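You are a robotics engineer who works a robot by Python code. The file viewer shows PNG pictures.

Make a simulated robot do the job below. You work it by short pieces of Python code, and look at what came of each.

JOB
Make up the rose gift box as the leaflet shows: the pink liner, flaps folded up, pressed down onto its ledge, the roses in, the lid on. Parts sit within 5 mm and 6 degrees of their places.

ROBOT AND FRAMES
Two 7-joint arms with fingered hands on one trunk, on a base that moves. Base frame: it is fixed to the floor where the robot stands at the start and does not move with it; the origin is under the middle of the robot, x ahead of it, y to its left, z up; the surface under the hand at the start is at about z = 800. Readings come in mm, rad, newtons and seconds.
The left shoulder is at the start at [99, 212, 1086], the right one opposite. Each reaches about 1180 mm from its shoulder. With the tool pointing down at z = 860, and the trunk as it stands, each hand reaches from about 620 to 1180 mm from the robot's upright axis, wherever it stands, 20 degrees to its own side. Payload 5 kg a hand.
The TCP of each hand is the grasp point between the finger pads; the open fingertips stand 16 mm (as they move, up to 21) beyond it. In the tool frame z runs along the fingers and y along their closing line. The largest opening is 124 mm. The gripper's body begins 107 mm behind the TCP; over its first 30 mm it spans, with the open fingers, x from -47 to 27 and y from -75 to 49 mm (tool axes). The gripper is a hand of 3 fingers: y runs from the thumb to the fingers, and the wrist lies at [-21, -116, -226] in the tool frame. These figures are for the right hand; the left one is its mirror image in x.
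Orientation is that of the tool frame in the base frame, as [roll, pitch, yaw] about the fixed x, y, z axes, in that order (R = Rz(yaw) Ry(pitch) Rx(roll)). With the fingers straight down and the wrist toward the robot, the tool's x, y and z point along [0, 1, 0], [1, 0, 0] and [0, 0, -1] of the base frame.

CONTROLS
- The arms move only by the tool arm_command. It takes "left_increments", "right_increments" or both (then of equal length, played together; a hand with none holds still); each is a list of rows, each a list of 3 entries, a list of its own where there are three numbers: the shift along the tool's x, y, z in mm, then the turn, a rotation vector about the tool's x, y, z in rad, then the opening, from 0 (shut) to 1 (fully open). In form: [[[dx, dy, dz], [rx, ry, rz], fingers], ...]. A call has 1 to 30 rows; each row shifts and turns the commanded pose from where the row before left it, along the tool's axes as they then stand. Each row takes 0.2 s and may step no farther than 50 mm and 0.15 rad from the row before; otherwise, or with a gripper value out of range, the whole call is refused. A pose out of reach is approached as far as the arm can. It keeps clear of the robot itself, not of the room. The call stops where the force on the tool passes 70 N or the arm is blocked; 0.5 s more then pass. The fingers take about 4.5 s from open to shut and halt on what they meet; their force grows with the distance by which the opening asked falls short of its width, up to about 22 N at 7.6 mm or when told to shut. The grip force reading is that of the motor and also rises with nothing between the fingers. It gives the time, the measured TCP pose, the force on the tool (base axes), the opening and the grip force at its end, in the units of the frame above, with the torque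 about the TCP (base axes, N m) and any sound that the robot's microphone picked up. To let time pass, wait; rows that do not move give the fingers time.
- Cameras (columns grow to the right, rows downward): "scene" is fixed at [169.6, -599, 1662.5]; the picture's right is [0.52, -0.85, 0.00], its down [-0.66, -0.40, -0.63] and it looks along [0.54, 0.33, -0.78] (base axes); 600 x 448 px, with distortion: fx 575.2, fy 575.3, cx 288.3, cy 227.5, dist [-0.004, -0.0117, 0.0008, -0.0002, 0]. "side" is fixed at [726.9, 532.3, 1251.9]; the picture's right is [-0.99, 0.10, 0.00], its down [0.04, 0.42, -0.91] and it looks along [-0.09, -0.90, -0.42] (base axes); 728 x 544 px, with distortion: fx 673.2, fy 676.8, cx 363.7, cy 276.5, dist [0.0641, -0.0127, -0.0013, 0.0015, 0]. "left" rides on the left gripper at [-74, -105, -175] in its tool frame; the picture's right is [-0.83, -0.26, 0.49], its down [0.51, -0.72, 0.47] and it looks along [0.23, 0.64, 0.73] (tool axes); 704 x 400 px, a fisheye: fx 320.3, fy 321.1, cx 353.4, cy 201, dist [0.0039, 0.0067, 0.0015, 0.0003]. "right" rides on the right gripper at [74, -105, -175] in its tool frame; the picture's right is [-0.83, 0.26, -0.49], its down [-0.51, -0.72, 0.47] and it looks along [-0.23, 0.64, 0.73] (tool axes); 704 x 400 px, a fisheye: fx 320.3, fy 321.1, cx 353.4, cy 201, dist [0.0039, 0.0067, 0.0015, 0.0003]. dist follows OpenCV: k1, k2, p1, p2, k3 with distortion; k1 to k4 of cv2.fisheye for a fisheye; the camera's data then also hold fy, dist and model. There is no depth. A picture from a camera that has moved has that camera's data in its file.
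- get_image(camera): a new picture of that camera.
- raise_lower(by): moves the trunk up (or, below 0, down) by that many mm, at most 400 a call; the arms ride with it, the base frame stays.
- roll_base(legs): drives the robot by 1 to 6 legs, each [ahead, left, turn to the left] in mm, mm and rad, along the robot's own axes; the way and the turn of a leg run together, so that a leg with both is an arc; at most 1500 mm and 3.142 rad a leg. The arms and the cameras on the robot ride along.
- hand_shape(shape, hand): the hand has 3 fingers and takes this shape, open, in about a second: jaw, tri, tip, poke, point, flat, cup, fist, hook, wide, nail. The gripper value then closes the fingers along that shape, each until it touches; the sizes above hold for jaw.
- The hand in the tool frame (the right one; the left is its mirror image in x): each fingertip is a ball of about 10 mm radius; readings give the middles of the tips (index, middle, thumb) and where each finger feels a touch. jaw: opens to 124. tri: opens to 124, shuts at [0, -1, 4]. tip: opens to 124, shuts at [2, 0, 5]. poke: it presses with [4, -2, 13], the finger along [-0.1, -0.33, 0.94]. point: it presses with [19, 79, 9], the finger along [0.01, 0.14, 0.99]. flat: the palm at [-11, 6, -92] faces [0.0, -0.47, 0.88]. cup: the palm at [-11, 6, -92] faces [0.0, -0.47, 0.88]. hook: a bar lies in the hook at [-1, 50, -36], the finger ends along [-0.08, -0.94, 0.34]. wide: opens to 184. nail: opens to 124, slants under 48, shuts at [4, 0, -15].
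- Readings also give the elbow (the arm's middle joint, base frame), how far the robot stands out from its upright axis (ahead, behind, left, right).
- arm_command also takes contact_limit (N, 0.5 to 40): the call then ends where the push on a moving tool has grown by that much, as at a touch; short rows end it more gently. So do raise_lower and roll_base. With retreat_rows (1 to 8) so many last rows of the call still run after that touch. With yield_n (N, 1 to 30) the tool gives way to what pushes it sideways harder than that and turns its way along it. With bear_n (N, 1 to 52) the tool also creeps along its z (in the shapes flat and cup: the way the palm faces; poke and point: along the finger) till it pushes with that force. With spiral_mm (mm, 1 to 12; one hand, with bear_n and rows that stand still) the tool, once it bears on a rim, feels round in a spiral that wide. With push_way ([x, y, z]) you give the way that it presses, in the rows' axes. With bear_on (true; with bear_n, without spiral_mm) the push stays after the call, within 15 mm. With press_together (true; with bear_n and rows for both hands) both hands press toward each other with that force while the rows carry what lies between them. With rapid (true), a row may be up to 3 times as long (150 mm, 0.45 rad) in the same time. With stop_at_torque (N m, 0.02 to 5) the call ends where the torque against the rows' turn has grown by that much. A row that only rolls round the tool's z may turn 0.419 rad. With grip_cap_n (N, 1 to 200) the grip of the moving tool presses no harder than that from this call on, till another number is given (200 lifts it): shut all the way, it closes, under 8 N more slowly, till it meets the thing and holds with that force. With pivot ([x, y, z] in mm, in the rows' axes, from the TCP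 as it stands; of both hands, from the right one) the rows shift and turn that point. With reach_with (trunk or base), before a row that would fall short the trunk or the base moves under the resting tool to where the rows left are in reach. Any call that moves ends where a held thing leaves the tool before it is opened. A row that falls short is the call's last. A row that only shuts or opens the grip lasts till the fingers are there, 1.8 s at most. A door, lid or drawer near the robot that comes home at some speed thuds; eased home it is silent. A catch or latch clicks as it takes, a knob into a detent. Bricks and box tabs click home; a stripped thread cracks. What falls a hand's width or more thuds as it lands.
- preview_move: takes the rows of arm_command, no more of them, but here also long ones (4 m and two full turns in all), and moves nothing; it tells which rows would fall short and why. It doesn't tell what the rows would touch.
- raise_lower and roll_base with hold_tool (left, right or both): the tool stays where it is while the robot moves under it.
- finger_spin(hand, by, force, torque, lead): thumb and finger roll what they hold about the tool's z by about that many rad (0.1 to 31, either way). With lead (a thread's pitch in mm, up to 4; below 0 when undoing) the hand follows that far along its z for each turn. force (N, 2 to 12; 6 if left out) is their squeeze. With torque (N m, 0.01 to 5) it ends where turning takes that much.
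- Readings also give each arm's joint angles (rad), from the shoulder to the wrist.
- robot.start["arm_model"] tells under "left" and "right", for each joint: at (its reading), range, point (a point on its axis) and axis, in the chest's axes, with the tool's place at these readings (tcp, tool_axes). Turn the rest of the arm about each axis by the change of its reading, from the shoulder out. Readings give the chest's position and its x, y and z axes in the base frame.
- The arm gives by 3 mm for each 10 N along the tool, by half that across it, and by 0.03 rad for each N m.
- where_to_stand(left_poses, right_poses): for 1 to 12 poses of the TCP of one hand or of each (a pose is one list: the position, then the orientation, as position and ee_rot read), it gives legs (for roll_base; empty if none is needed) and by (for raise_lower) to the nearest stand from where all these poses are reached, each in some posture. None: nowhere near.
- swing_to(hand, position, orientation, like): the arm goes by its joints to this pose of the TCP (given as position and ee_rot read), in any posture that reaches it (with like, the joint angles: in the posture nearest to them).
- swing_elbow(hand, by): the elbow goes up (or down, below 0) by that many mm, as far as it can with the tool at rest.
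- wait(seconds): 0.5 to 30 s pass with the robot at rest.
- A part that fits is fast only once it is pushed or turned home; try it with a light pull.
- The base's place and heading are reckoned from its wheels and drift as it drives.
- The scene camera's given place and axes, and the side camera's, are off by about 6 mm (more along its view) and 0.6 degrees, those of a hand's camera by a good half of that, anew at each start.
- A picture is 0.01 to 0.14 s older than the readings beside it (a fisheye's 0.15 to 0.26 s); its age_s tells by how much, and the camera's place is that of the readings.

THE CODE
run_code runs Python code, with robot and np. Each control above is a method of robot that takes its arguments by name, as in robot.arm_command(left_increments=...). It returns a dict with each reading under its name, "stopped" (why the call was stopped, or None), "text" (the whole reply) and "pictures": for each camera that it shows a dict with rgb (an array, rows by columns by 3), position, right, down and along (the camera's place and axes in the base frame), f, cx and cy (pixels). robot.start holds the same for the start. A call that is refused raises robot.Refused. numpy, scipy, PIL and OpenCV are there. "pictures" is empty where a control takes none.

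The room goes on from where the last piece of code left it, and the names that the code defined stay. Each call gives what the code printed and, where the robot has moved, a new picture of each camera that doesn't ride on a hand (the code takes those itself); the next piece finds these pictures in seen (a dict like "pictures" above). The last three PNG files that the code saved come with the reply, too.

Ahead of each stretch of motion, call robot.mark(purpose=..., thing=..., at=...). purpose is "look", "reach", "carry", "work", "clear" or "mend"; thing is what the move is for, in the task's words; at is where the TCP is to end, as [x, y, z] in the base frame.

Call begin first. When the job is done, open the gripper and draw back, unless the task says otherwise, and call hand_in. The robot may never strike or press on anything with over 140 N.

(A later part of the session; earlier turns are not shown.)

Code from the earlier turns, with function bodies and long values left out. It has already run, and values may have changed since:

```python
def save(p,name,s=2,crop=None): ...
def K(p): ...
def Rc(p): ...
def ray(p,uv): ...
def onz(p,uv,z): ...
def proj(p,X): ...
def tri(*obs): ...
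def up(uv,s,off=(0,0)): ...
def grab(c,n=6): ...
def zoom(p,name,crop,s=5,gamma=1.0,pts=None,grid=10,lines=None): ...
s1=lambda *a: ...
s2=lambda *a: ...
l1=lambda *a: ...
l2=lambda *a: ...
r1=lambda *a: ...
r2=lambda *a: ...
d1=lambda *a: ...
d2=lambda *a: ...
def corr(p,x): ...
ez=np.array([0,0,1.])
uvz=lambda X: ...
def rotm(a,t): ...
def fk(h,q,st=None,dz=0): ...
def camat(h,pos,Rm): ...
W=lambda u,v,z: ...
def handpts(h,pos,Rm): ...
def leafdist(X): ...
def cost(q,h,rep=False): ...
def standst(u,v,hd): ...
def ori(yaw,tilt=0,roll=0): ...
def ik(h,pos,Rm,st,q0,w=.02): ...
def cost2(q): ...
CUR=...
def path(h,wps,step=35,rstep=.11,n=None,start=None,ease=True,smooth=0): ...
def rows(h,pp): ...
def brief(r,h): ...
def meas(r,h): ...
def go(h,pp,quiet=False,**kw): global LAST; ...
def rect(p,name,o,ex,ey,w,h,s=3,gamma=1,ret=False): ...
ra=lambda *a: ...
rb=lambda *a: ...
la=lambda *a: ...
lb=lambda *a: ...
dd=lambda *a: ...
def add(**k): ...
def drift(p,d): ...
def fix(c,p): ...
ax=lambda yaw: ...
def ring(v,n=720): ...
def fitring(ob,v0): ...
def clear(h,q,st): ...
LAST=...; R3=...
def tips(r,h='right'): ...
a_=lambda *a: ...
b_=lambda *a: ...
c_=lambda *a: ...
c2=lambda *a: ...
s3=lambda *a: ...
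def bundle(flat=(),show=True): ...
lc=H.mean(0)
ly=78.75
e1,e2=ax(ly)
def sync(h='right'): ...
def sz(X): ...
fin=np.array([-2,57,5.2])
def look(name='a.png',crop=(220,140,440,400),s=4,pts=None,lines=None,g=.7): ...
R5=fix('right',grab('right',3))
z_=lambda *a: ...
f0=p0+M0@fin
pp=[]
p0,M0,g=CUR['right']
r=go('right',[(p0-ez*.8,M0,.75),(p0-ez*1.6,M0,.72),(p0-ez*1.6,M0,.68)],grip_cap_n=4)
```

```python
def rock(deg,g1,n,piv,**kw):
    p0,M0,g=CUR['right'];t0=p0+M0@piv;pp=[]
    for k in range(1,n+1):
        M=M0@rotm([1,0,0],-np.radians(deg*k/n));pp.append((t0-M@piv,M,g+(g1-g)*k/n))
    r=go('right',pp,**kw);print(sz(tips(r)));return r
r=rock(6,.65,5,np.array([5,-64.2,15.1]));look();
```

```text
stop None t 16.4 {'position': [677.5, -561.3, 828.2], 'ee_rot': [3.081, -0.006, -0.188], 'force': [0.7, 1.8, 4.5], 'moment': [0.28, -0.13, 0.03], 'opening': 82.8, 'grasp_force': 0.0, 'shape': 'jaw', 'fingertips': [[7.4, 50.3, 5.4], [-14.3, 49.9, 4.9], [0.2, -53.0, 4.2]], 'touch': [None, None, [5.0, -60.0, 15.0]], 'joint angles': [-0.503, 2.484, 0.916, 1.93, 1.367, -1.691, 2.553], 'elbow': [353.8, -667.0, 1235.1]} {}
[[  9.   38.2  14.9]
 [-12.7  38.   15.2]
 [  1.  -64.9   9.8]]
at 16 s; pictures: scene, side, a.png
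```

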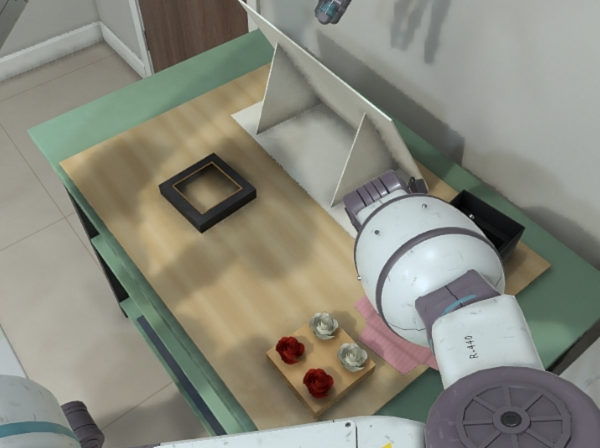

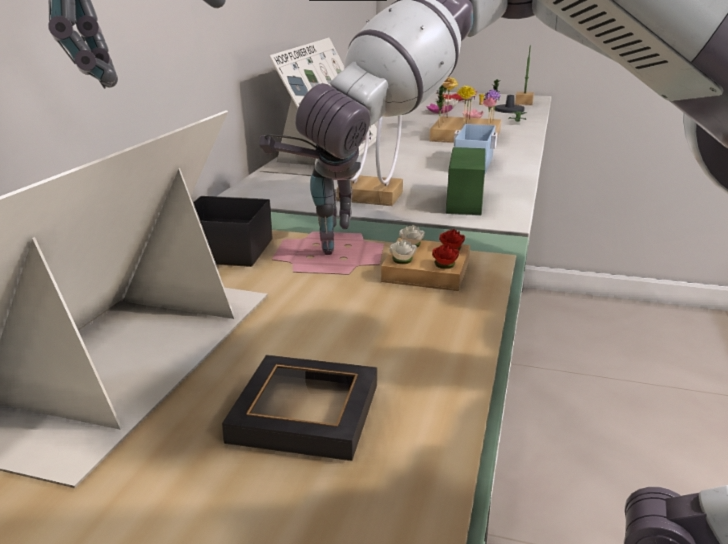

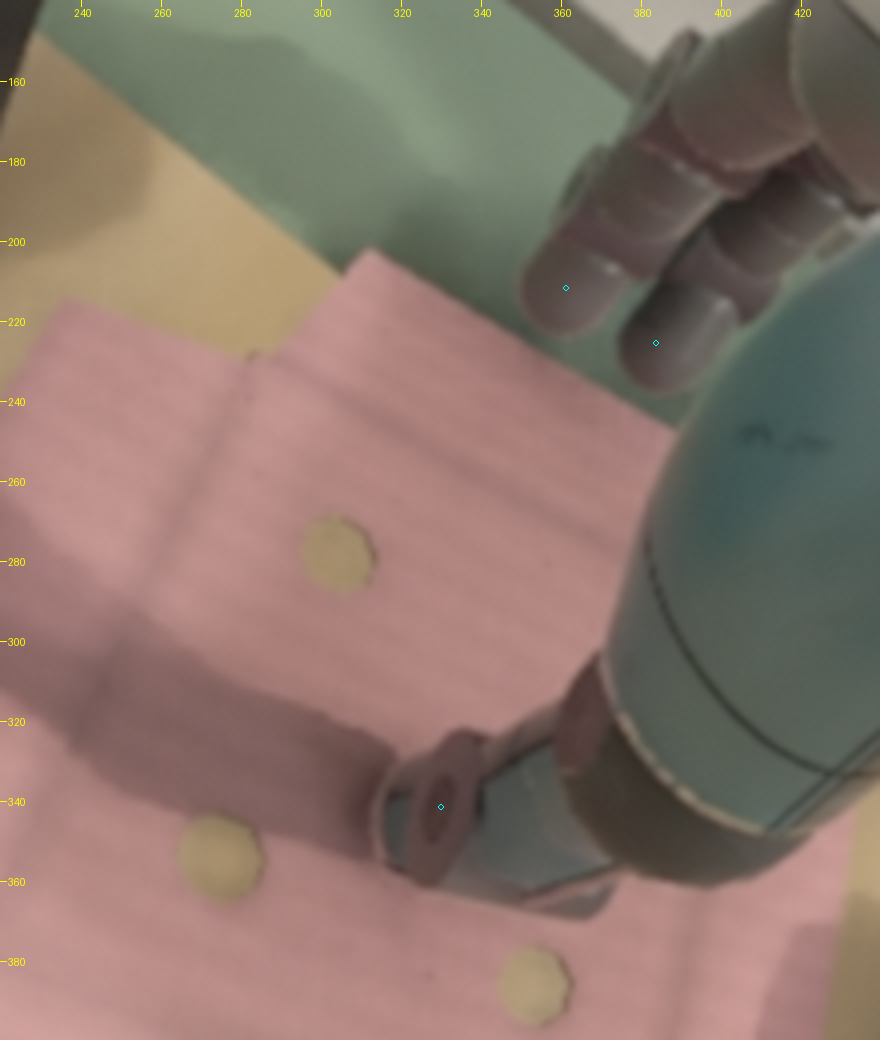

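```python
def linerlines(c,yaw,th=(0,0,0,0),Rm=None):
    a,b=ax(yaw);n=ez
    if Rm is not None: a,b,n=Rm.T
    Ls=[]
    for (o,t),q in zip([(-b,a),(a,b),(b,-a),(-a,-b)],th):  # right, far, left, near
        d=np.cos(np.radians(q))*o+np.sin(np.radians(q))*n
        P_=[c+55*o-53*t,c+55*o+34.5*d-45.5*t,c+55*o+34.5*d+45.5*t,c+55*o+53*t]
        Ls+=list(zip(P_,P_[1:]+P_[:1]))
    return Ls
def holes(c,yaw): a,b=ax(yaw);return np.array([c+28*(i*a+j*b) for i,j in((1,1),(1,-1),(-1,1),(-1,-1))])
p=fix('right',grab('right',4))
for z in (808,809,810):
  print(z,[sz(onz(p,z_(*a),z))[0,:2] for a in [(221,857),(338,554),(535,984),(370,246),(68,296)]])
  print('  before',[sz(onz(R5,z_(*a),z))[0,:2] for a in [(215,864),(347,548),(529,990),(395,213),(68,277)]])
zoom(fix('side',grab('side')),'b.png',(265,200,395,285),10,.8)
```

```text
808 [array([ 27.3, -83.2]), array([ 27.3, -26.5]), array([-29.4, -83.2]), array([44.5, 37.2]), array([89.1, -8.6])]
  before [array([ 26.8, -82.7]), array([ 26.8, -25.9]), array([-30. , -82.9]), array([43.8, 37.7]), array([89.1, -8.3])]
809 [array([ 27.5, -83.5]), array([ 27.6, -27. ]), array([-28.8, -83.5]), array([44.6, 36.3]), array([89. , -9.2])]
  before [array([ 27.1, -82.8]), array([ 27.1, -26.3]), array([-29.5, -83. ]), array([44., 37.]), array([89. , -8.8])]
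810 [array([ 27.8, -83.7]), array([ 27.8, -27.6]), array([-28.3, -83.7]), array([44.8, 35.4]), array([88.9, -9.8])]
  before [array([ 27.3, -82.9]), array([ 27.3, -26.6]), array([-28.9, -83.1]), array([44.1, 36.2]), array([88.9, -9.3])]
at 16 s; pictures: b.png
```

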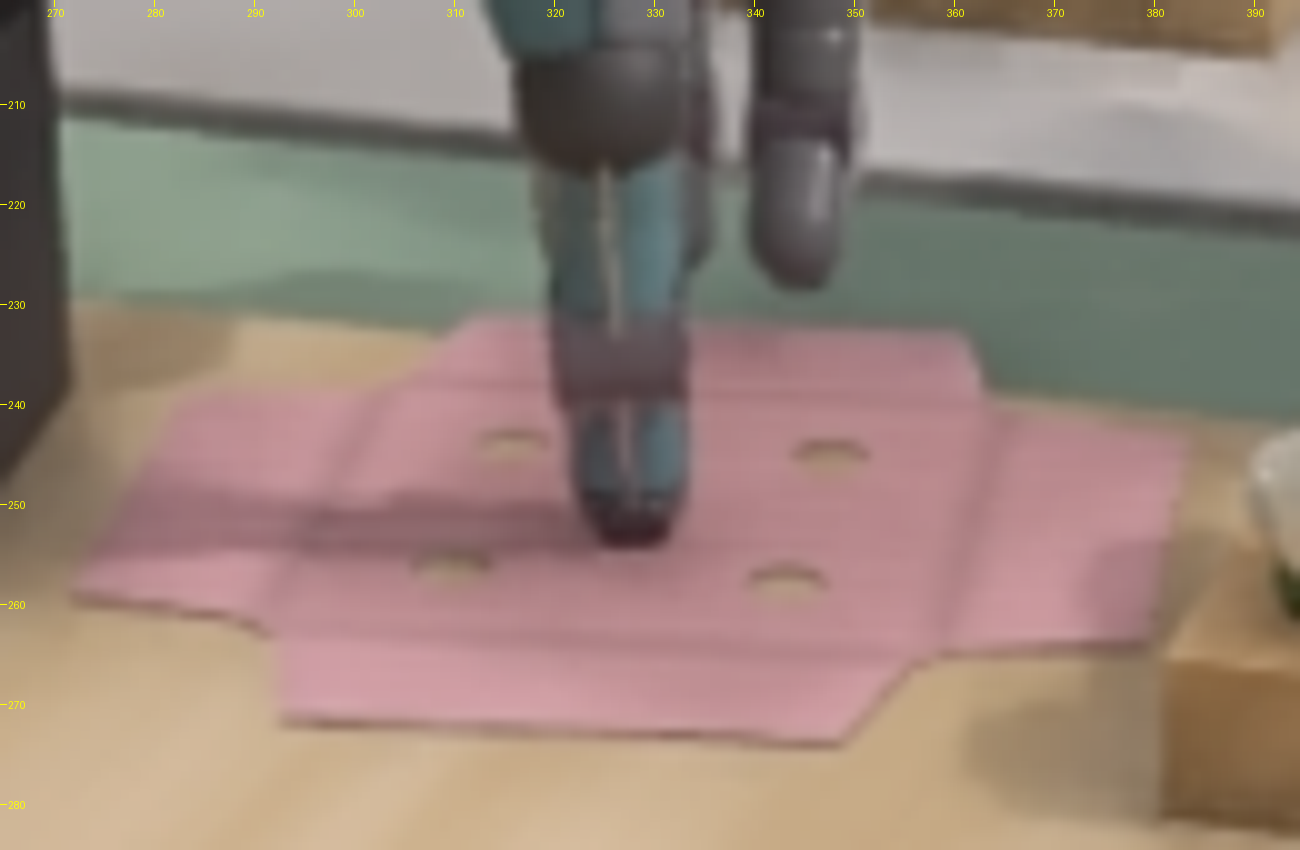

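```python
sync();p0,M0,g=CUR['right']
M1=ori(ly-180,-3.4);p1=lc-(55+47.0-54.6)*e2+.5*e1;p1[2]=819.8
robot.mark(purpose='mend',thing='pink liner flap',at=p1.tolist())
pp=path('right',[(p1,M1,.72)],n=5,ease=False);pp=[(a,b,min(.72,.65+.03*(i+1))) for i,(a,b,c) in enumerate(pp)]
r=go('right',pp,grip_cap_n=12);print(sz(tips(r)));look('a.png');
```

```text
stop None t 17.7 {'position': [675.3, -566.0, 820.7], 'ee_rot': [-3.092, -0.002, -0.198], 'force': [-1.1, -1.0, 8.1], 'moment': [0.51, -0.11, 0.02], 'opening': 89.0, 'grasp_force': 0.2, 'shape': 'jaw', 'fingertips': [[7.8, 54.2, 5.2], [-16.3, 54.2, 4.3], [0.2, -56.0, 4.0]], 'touch': [None, None, [4.7, -62.6, 14.9]], 'joint angles': [-0.511, 2.423, 0.937, 1.918, 1.401, -1.623, 2.503], 'elbow': [332.1, -684.6, 1224.4]} {}
[[  7.7  46.7   1.8]
 [-16.4  46.7   2.7]
 [  0.2 -63.4   8.5]]
at 18 s; pictures: scene, side, a.png
```

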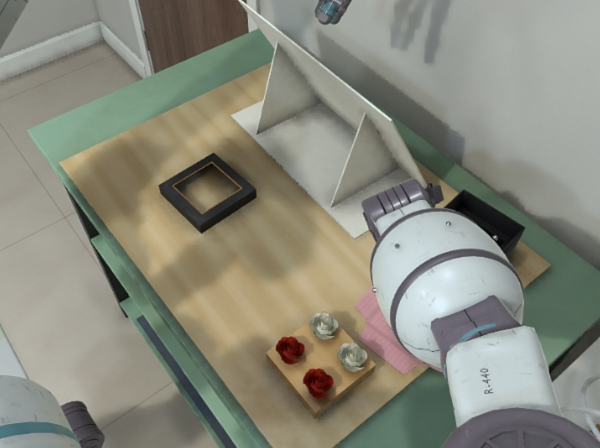

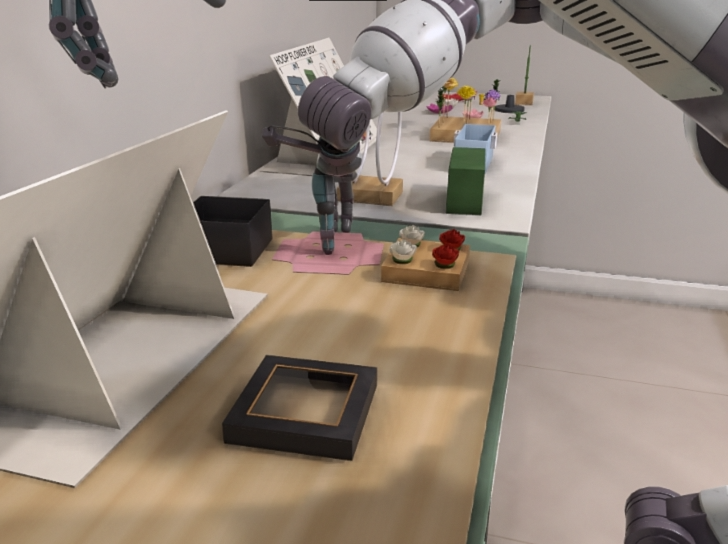

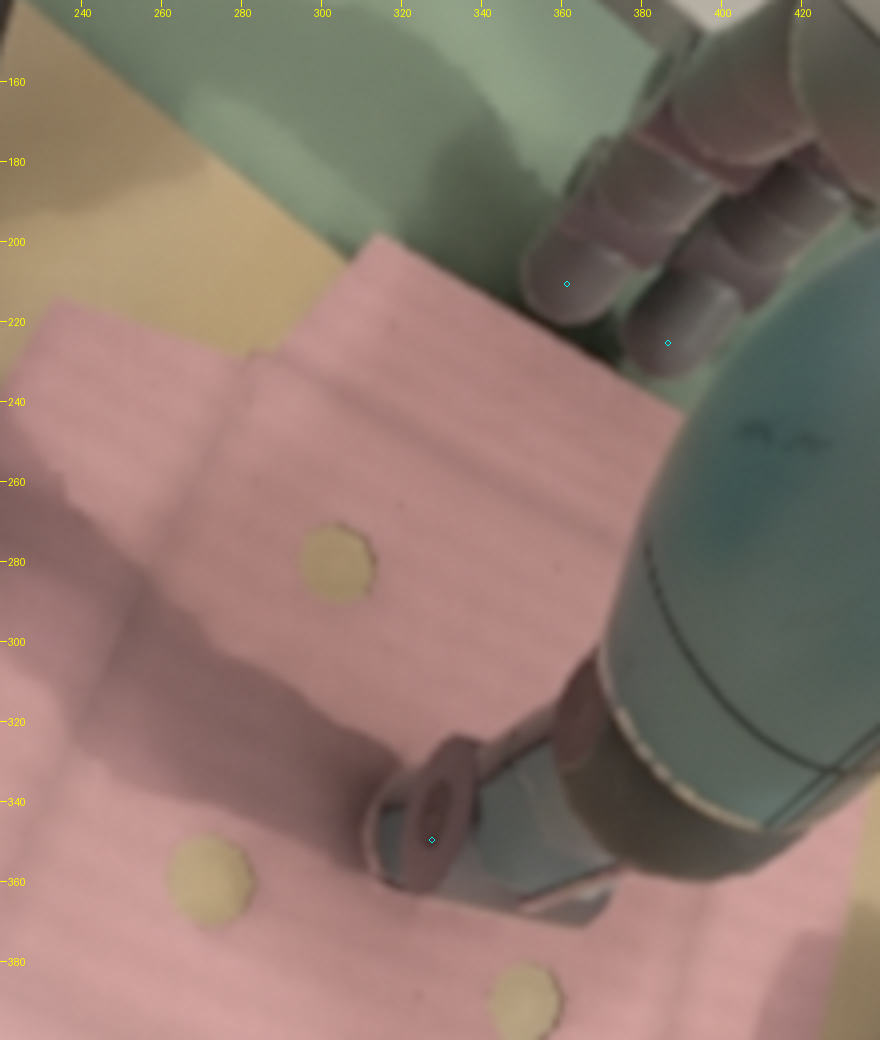

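```python
def rock2(keys,**kw):
    # keys: (total rock in degrees, opening); the thumb's nail stays where it is
    p0,M0,g0=CUR['right'];nail=lambda g:np.array([0,-62.6+(0.72-g)*60,14.9]);t0=p0+M0@nail(g0);pp=[]
    for d,g in keys:
        M=M0@rotm([1,0,0],-np.radians(d));pp.append((t0-M@nail(g),M,g))
    r=go('right',pp,**kw);print(sz(tips(r)));return r
sync();r=rock2([(-.8,.72),(-.8,.695),(-.8,.67)]);look();
```

```text
stop None t 18.8 {'position': [676.2, -565.5, 821.4], 'ee_rot': [-3.075, 0.001, -0.199], 'force': [0.2, -2.8, 7.6], 'moment': [0.38, -0.13, -0.02], 'opening': 84.8, 'grasp_force': 4.5, 'shape': 'jaw', 'fingertips': [[8.5, 51.4, 4.8], [-15.3, 51.1, 5.2], [0.1, -51.6, 4.1]], 'touch': [[8.2, 44.3, 9.3], [-15.2, 44.0, 9.1], [5.4, -58.3, 16.0]], 'joint angles': [-0.511, 2.417, 0.942, 1.915, 1.41, -1.614, 2.496], 'elbow': [332.2, -680.1, 1224.9]} {}
[[  9.1  43.1   2.2]
 [-14.7  42.7   1.8]
 [  1.  -59.6   9.7]]
at 19 s; pictures: scene, side, a.png
```

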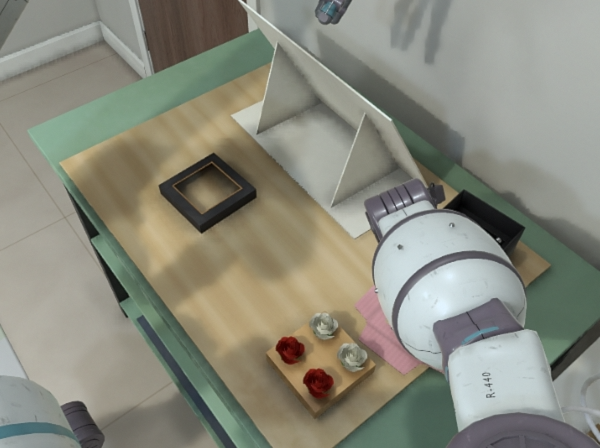

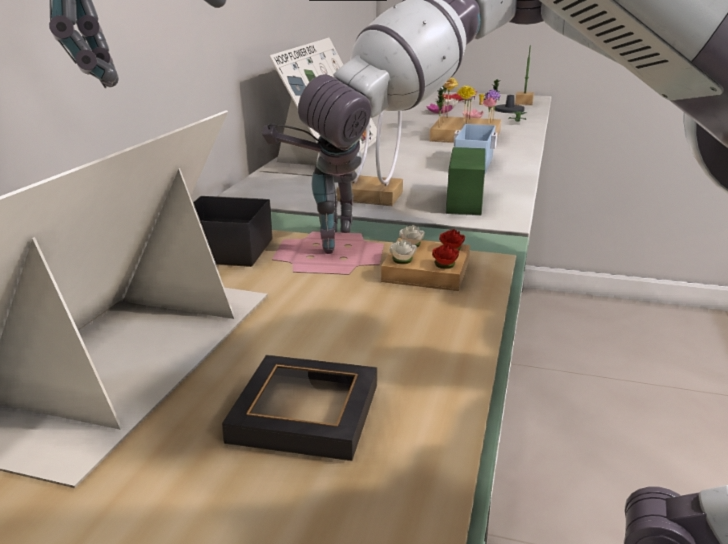

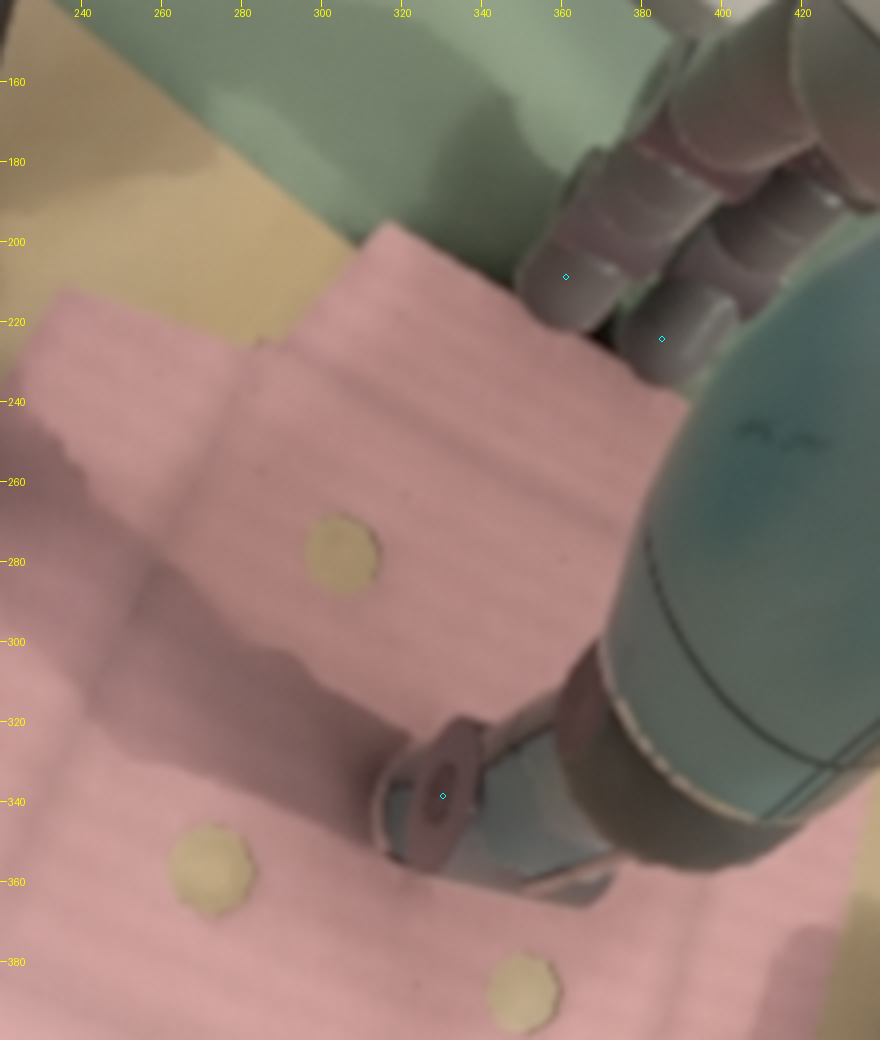

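```python
robot.mark(purpose='work',thing='pink liner flap',at=(lc-55*e2+ez*25).tolist())
r=rock2([(1.2,.66),(3,.645),(5.5,.63),(8,.61)]);look();
```

```text
stop stopped in row 4 (right hand): the held thing left the tool; the commanded pose is now the measured one t 20.6 {'position': [677.3, -557.9, 828.0], 'ee_rot': [3.068, -0.001, -0.199], 'force': [-0.2, 0.5, 0.4], 'moment': [-0.04, -0.02, -0.03], 'opening': 76.2, 'grasp_force': 0.0, 'shape': 'jaw', 'fingertips': [[8.0, 47.1, 4.6], [-15.3, 48.7, 4.9], [0.1, -51.3, 4.1]], 'joint angles': [-0.496, 2.499, 0.909, 1.927, 1.381, -1.7, 2.567], 'elbow': [360.9, -663.8, 1238.2]} {}
[[  8.2  31.8  15.9]
 [-15.1  33.3  15.7]
 [  0.6 -66.4   9.1]]
at 21 s; pictures: scene, side, a.png
```

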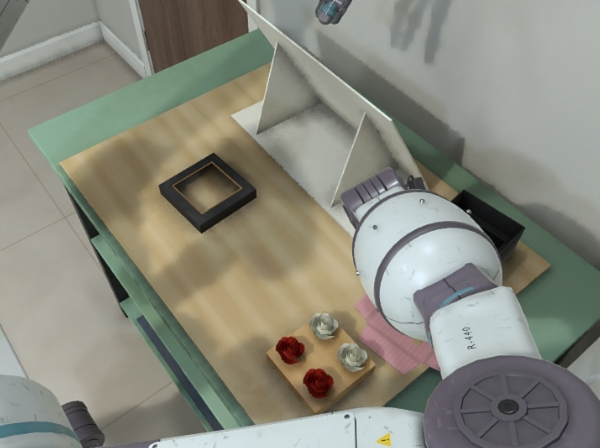

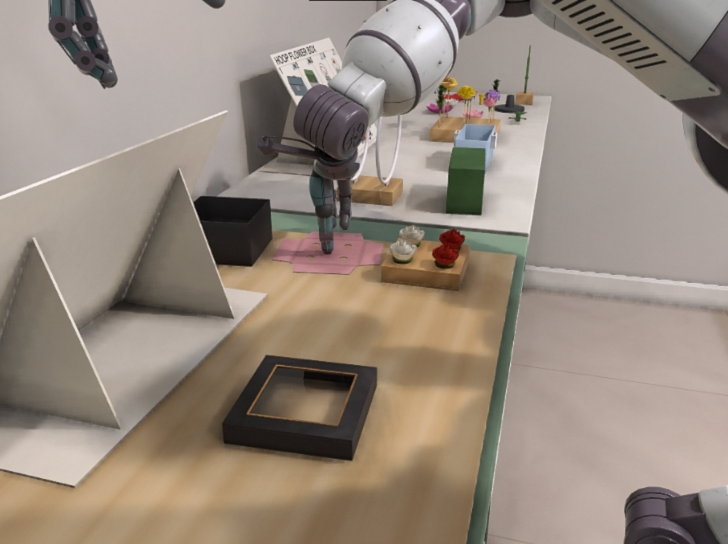

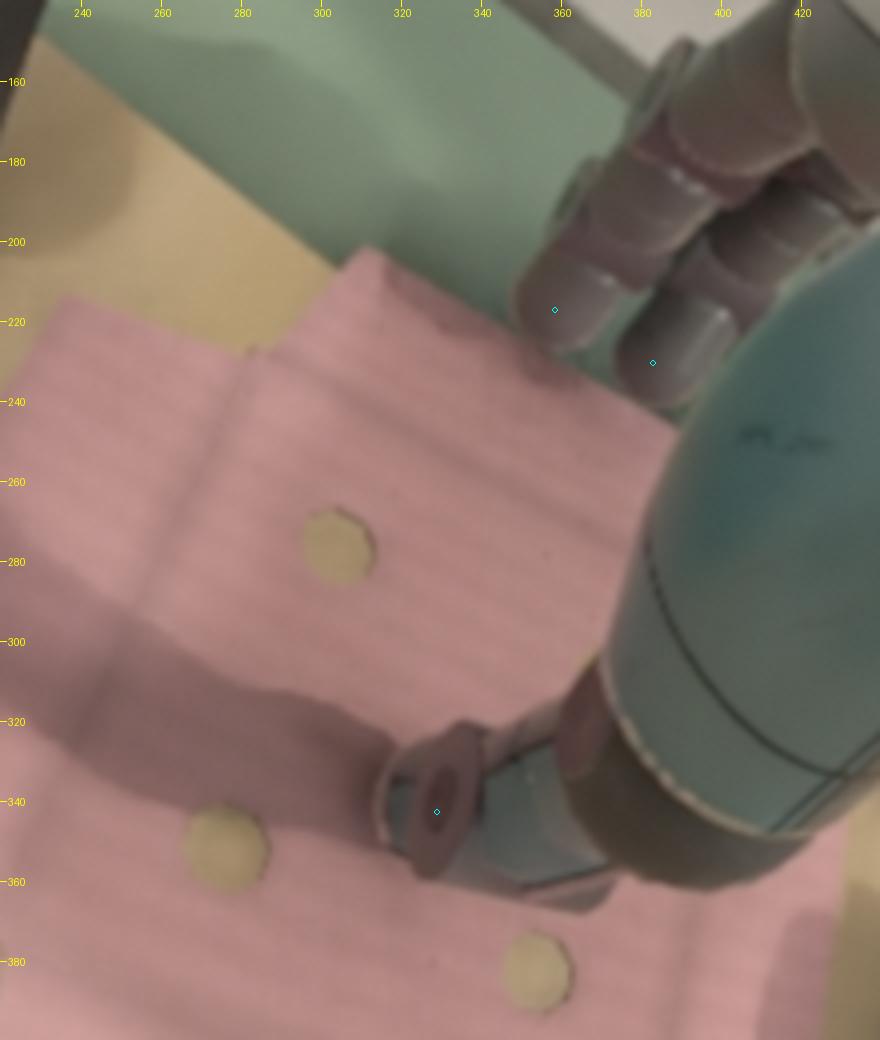

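```python
p=fix('right',grab('right',4))
print([sz(onz(p,z_(*a),809.5))[0,:2] for a in [(226,848),(339,546),(537,972),(365,244),(68,292)]])
sync()
for phi in (20,28,35,42):
    M=ori(ly-180,phi);t0=lc-(55-10)*e2;t0[2]=809;p1=t0-M@[4,-21,-4]
    q,e,m,el=ik('right',p1,M,LAST,np.array(LAST['right_joint angles']),w=.003)
    print(phi,round(e,1),np.round(q,2).tolist(),el,clear('right',q,LAST))
    print(robot.preview_move(right_increments=rows('right',path('right',[(p1,M)])))['text'])
```

```text
[array([ 27.2, -82.3]), array([ 27. , -25.6]), array([-28.9, -82.4]), array([44.1, 37.1]), array([88.5, -7.9])]
20 0.0 [-0.59, 2.56, 0.9, 1.92, 1.21, -1.91, 2.63] [ 394.1 -649.2 1206.1] {'leaf': 88, 'hoop': 114, 'green': 192, 'wall': 247, 'low': 943}
every row is in reach
right fingertips at the last pose, as now bent (base frame): [[667.0, -631.0, 825.0], [644.0, -627.0, 825.0], [677.0, -538.0, 793.0]]
28 14.3 [-0.63, 2.57, 0.91, 1.93, 1.13, -2.01, 2.64] [ 400.5 -649.2 1190.3] {'leaf': 94, 'hoop': 115, 'green': 191, 'wall': 254, 'low': 925}
every row is in reach
right fingertips at the last pose, as now bent (base frame): [[668.0, -628.0, 834.0], [645.0, -624.0, 834.0], [677.0, -541.0, 789.0]]
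35 41.5 [-0.61, 2.57, 0.86, 1.96, 1.08, -2.01, 2.64] [ 397.8 -649.2 1197.7] {'leaf': 107, 'hoop': 105, 'green': 183, 'wall': 263, 'low': 918}
right hand would fall short: row 4, 5, 6 (row 4: joint 2, 6 at its end (1 is at the shoulder); short by 2.0 mm and 0.052 rad; another posture of the arm reaches the last pose; with reach_with the robot looks for a place from which the rows are in reach)
right fingertips at the last pose, as now bent (base frame): [[668.0, -624.0, 841.0], [645.0, -621.0, 842.0], [676.0, -543.0, 787.0]]
42 69.0 [-0.59, 2.57, 0.81, 1.98, 1.02, -2.01, 2.64] [ 395.2 -649.2 1203.9] {'leaf': 119, 'hoop': 96, 'green': 177, 'wall': 270, 'low': 910}
right hand would fall short: row 4, 5, 6, 7 (row 4: joint 2, 6 at its end (1 is at the shoulder); short by 2.0 mm and 0.07 rad; another posture of the arm reaches the last pose; with reach_with the robot looks for a place from which the rows are in reach)
right fingertips at the last pose, as now bent (base frame): [[669.0, -620.0, 849.0], [646.0, -617.0, 849.0], [676.0, -546.0, 784.0]]
at 21 s; pictures: scene, side
```

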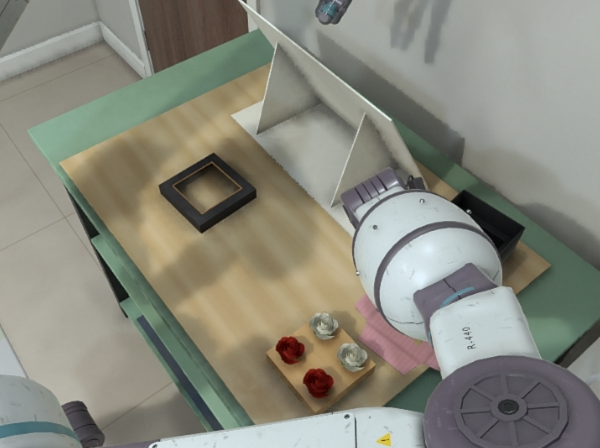

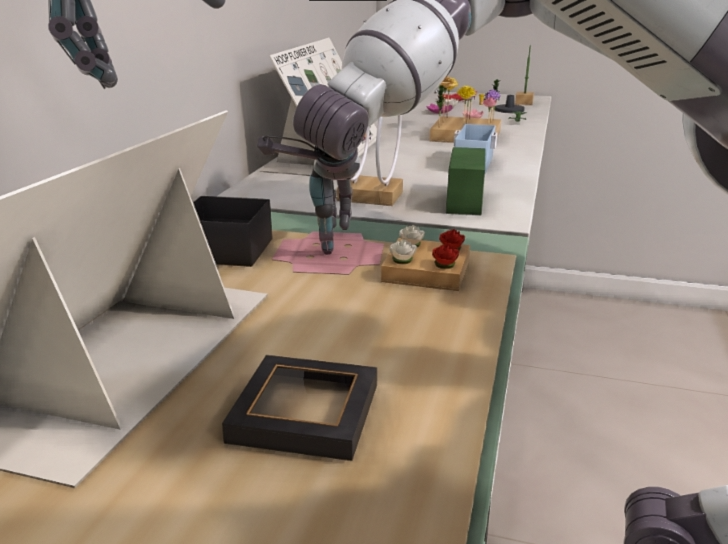

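```python
p1=lc-(55+19)*e2-4*e1;p1[2]=838
robot.mark(purpose='mend',thing='pink liner flap',at=(p1-ez*25).tolist())
r=go('right',path('right',[(CUR['right'][0]+ez*7-5*e2,),(p1,ori(ly-180,-5),.75)],step=15,smooth=1),quiet=True)
r=robot.hand_shape(shape='nail',hand='right');LAST=r;brief(r,'right');sync()
p0,M0,_=CUR['right']
r=go('right',[(p0,M0,.37),(p0-ez*4,M0,.37),(p0-ez*8,M0,.37)]);print(sz(tips(r)));look();
zoom(fix('side',grab('side')),'b.png',(265,140,395,285),7,.8,pts=tips(r))
```

```text
stop None t 22.8 {'position': [666.6, -591.8, 838.1], 'ee_rot': [-3.057, 0.002, -0.198], 'force': [0.0, -0.1, 0.2], 'moment': [0.01, 0.03, -0.04], 'opening': 123.8, 'grasp_force': 0.0, 'shape': 'nail', 'fingertips': [[-0.8, 71.4, 2.8], [-13.0, -4.3, -55.1], [-0.1, -72.0, 1.3]], 'joint angles': [-0.466, 2.363, 0.923, 1.913, 1.419, -1.606, 2.428], 'elbow': [304.7, -695.7, 1232.4]} {}
stop None t 25.1 {'position': [665.9, -592.3, 830.4], 'ee_rot': [-3.057, 0.002, -0.198], 'force': [0.1, 0.4, 0.8], 'moment': [-0.02, -0.01, -0.03], 'opening': 46.1, 'grasp_force': 0.1, 'shape': 'nail', 'fingertips': [[2.6, 33.2, -14.6], [-13.2, -5.0, -55.9], [3.3, -34.0, -15.4]], 'joint angles': [-0.475, 2.367, 0.918, 1.915, 1.412, -1.597, 2.436], 'elbow': [305.4, -695.2, 1228.3]} {}
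[[ -1.6  54.7  31.1]
 [-17.2  20.1  75.5]
 [ -0.8 -12.2  37.6]]
at 25 s; pictures: scene, side, a.png, b.png
```

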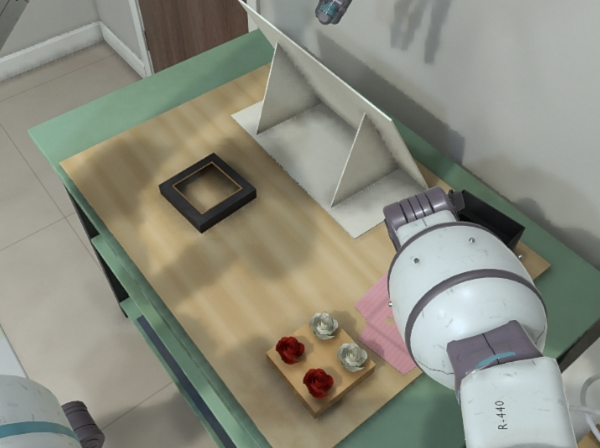

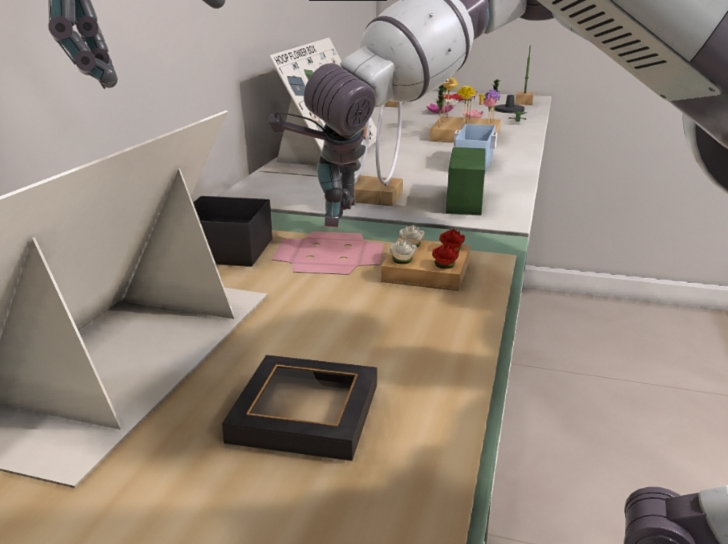

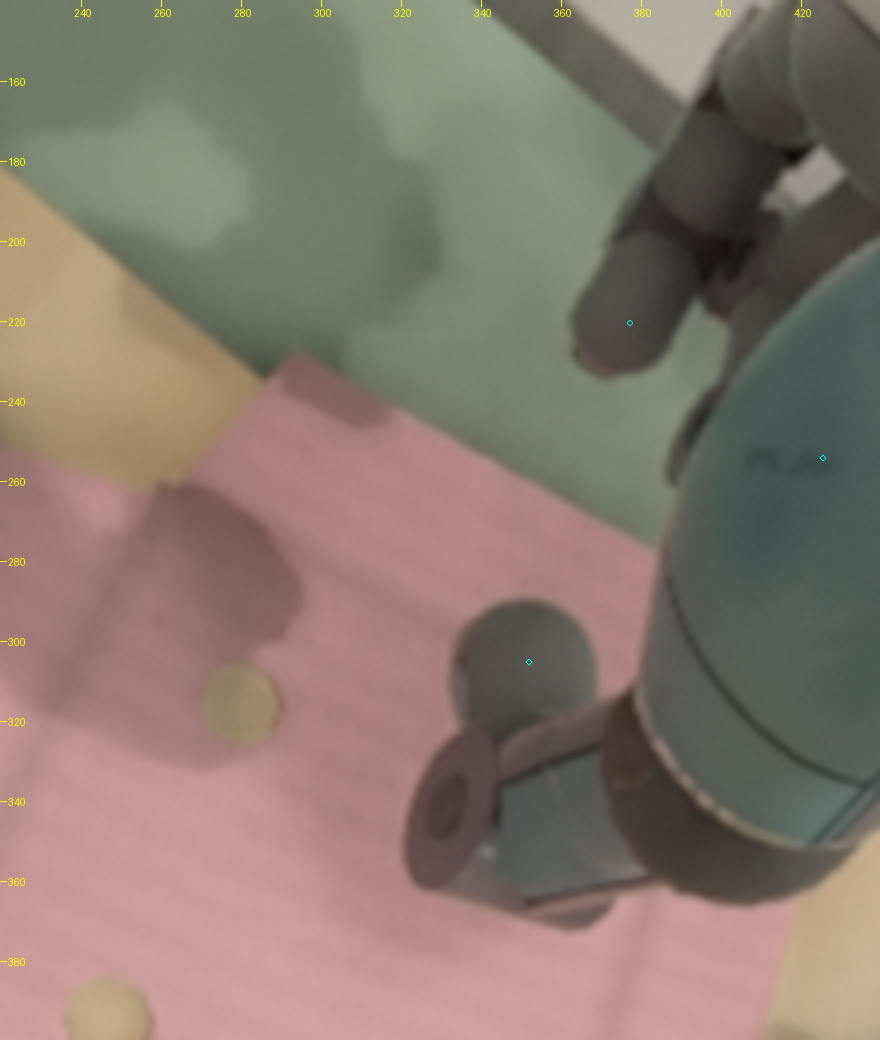

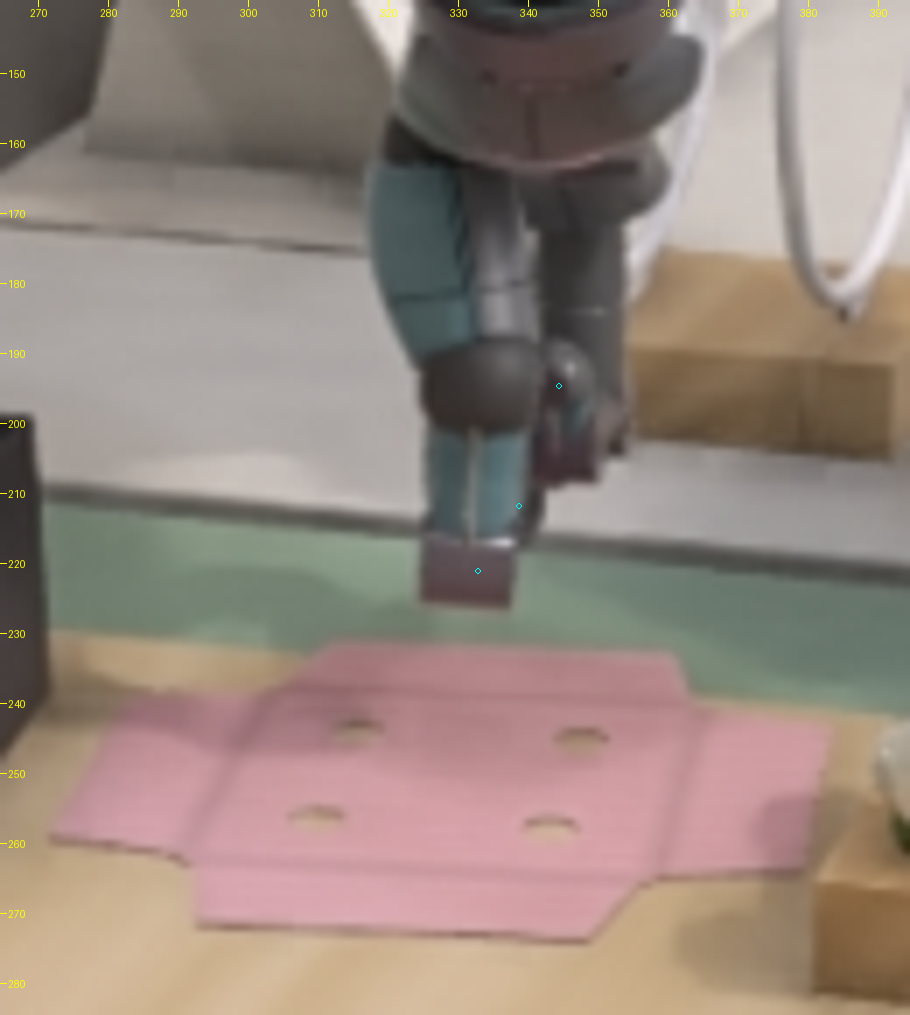

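```python
sync();p0,M0,_=CUR['right']
p1=p0+6.0*e2+1.0*e1-22*ez
r=go('right',path('right',[(p1,)],step=10),quiet=True);sync();p0=CUR['right'][0]
r=go('right',path('right',[(p0-12*ez,)],step=1.7,ease=False),contact_limit=5);print(sz(tips(r)));look();
```

```text
stop stopped in row 8 (right hand): the force on the tool changed by as much as was asked; the commanded pose now lies on the row's line, as far along as the tool got t 28.5 {'position': [669.1, -584.7, 801.1], 'ee_rot': [-3.057, 0.002, -0.198], 'force': [0.3, -1.3, 0.8], 'moment': [0.0, -0.01, -0.04], 'opening': 47.1, 'grasp_force': 0.2, 'shape': 'nail', 'fingertips': [[2.6, 33.2, -14.6], [-13.2, -5.0, -55.9], [3.1, -34.3, -16.6]], 'touch': [None, None, [-2.2, -25.9, -6.0]], 'joint angles': [-0.517, 2.384, 0.909, 1.909, 1.388, -1.569, 2.471], 'elbow': [316.0, -692.3, 1214.0]} {}
[[  0.1  46.6   1.8]
 [-15.6  12.   46.2]
 [  0.7 -20.4   9.5]]
at 28 s; pictures: scene, side, a.png
```

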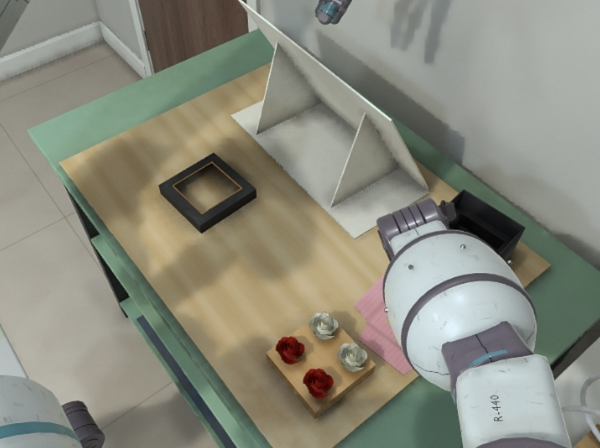

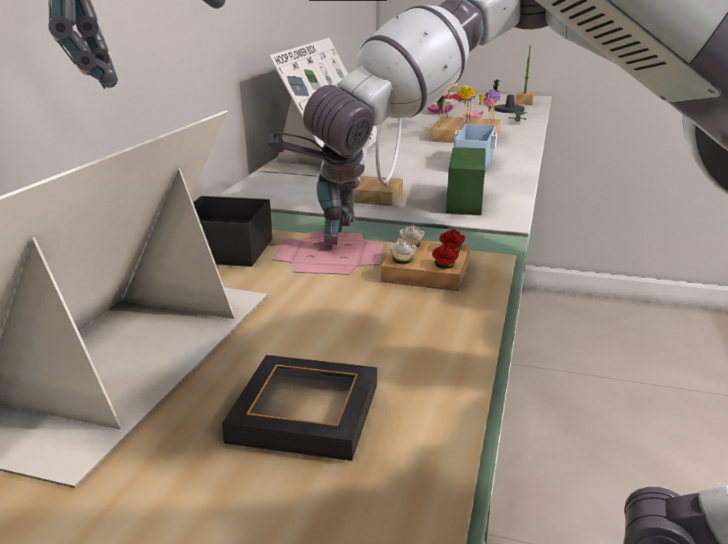

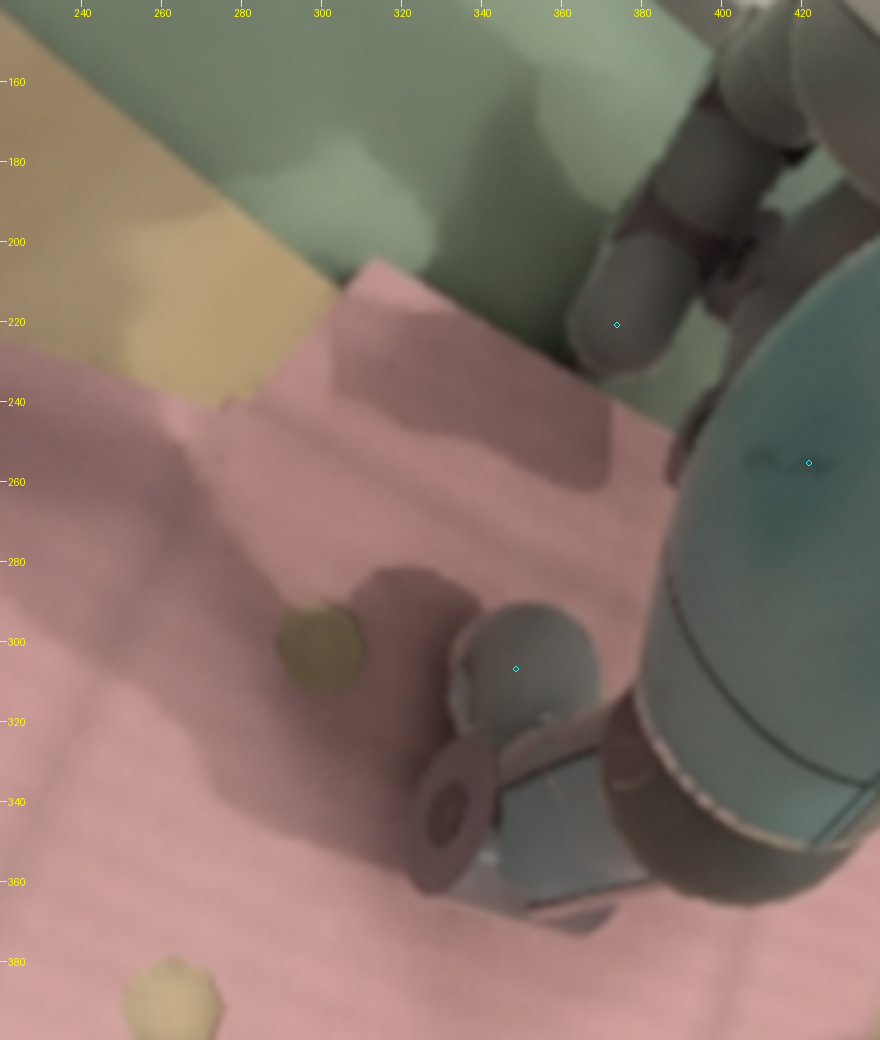

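```python
def rock3(keys,**kw):
    p0,M0,g0=CUR['right'];nail=lambda g:np.array([3,-25.9+(0.37-g)*62,-6]);t0=p0+M0@nail(g0);pp=[]
    for d,g,dz in keys:
        M=M0@rotm([1,0,0],-np.radians(d));pp.append((t0+dz*ez-M@nail(g),M,g))
    r=go('right',pp,**kw);print(sz(tips(r)));return r
sync();r=rock3([(0,.345,-1.2),(1,.32,-1.6),(3,.295,-1.6),(6,.295,-1.6),(9.5,.295,-1.6),(12,.295,-1.6)],grip_cap_n=8);look();
zoom(fix('side',grab('side')),'b.png',(265,180,395,285),7,.8,pts=tips(r))
```

```text
stop None t 30.2 {'position': [670.7, -583.0, 805.5], 'ee_rot': [3.024, 0.0, -0.197], 'force': [-0.3, -1.9, 4.8], 'moment': [0.15, -0.06, 0.0], 'opening': 36.3, 'grasp_force': 3.1, 'shape': 'nail', 'fingertips': [[3.7, 27.3, -14.3], [-12.8, -4.4, -66.0], [3.2, -25.8, -18.1]], 'touch': [[1.8, 23.4, -7.1], None, [0.6, -28.0, -7.5]], 'joint angles': [-0.51, 2.496, 0.853, 1.923, 1.325, -1.682, 2.574], 'elbow': [361.5, -665.4, 1228.8]} {}
[[  2.4  35.8  11.9]
 [-14.1  -1.8  59.5]
 [  2.  -17.4   9.4]]
at 30 s; pictures: scene, side, a.png, b.png
```

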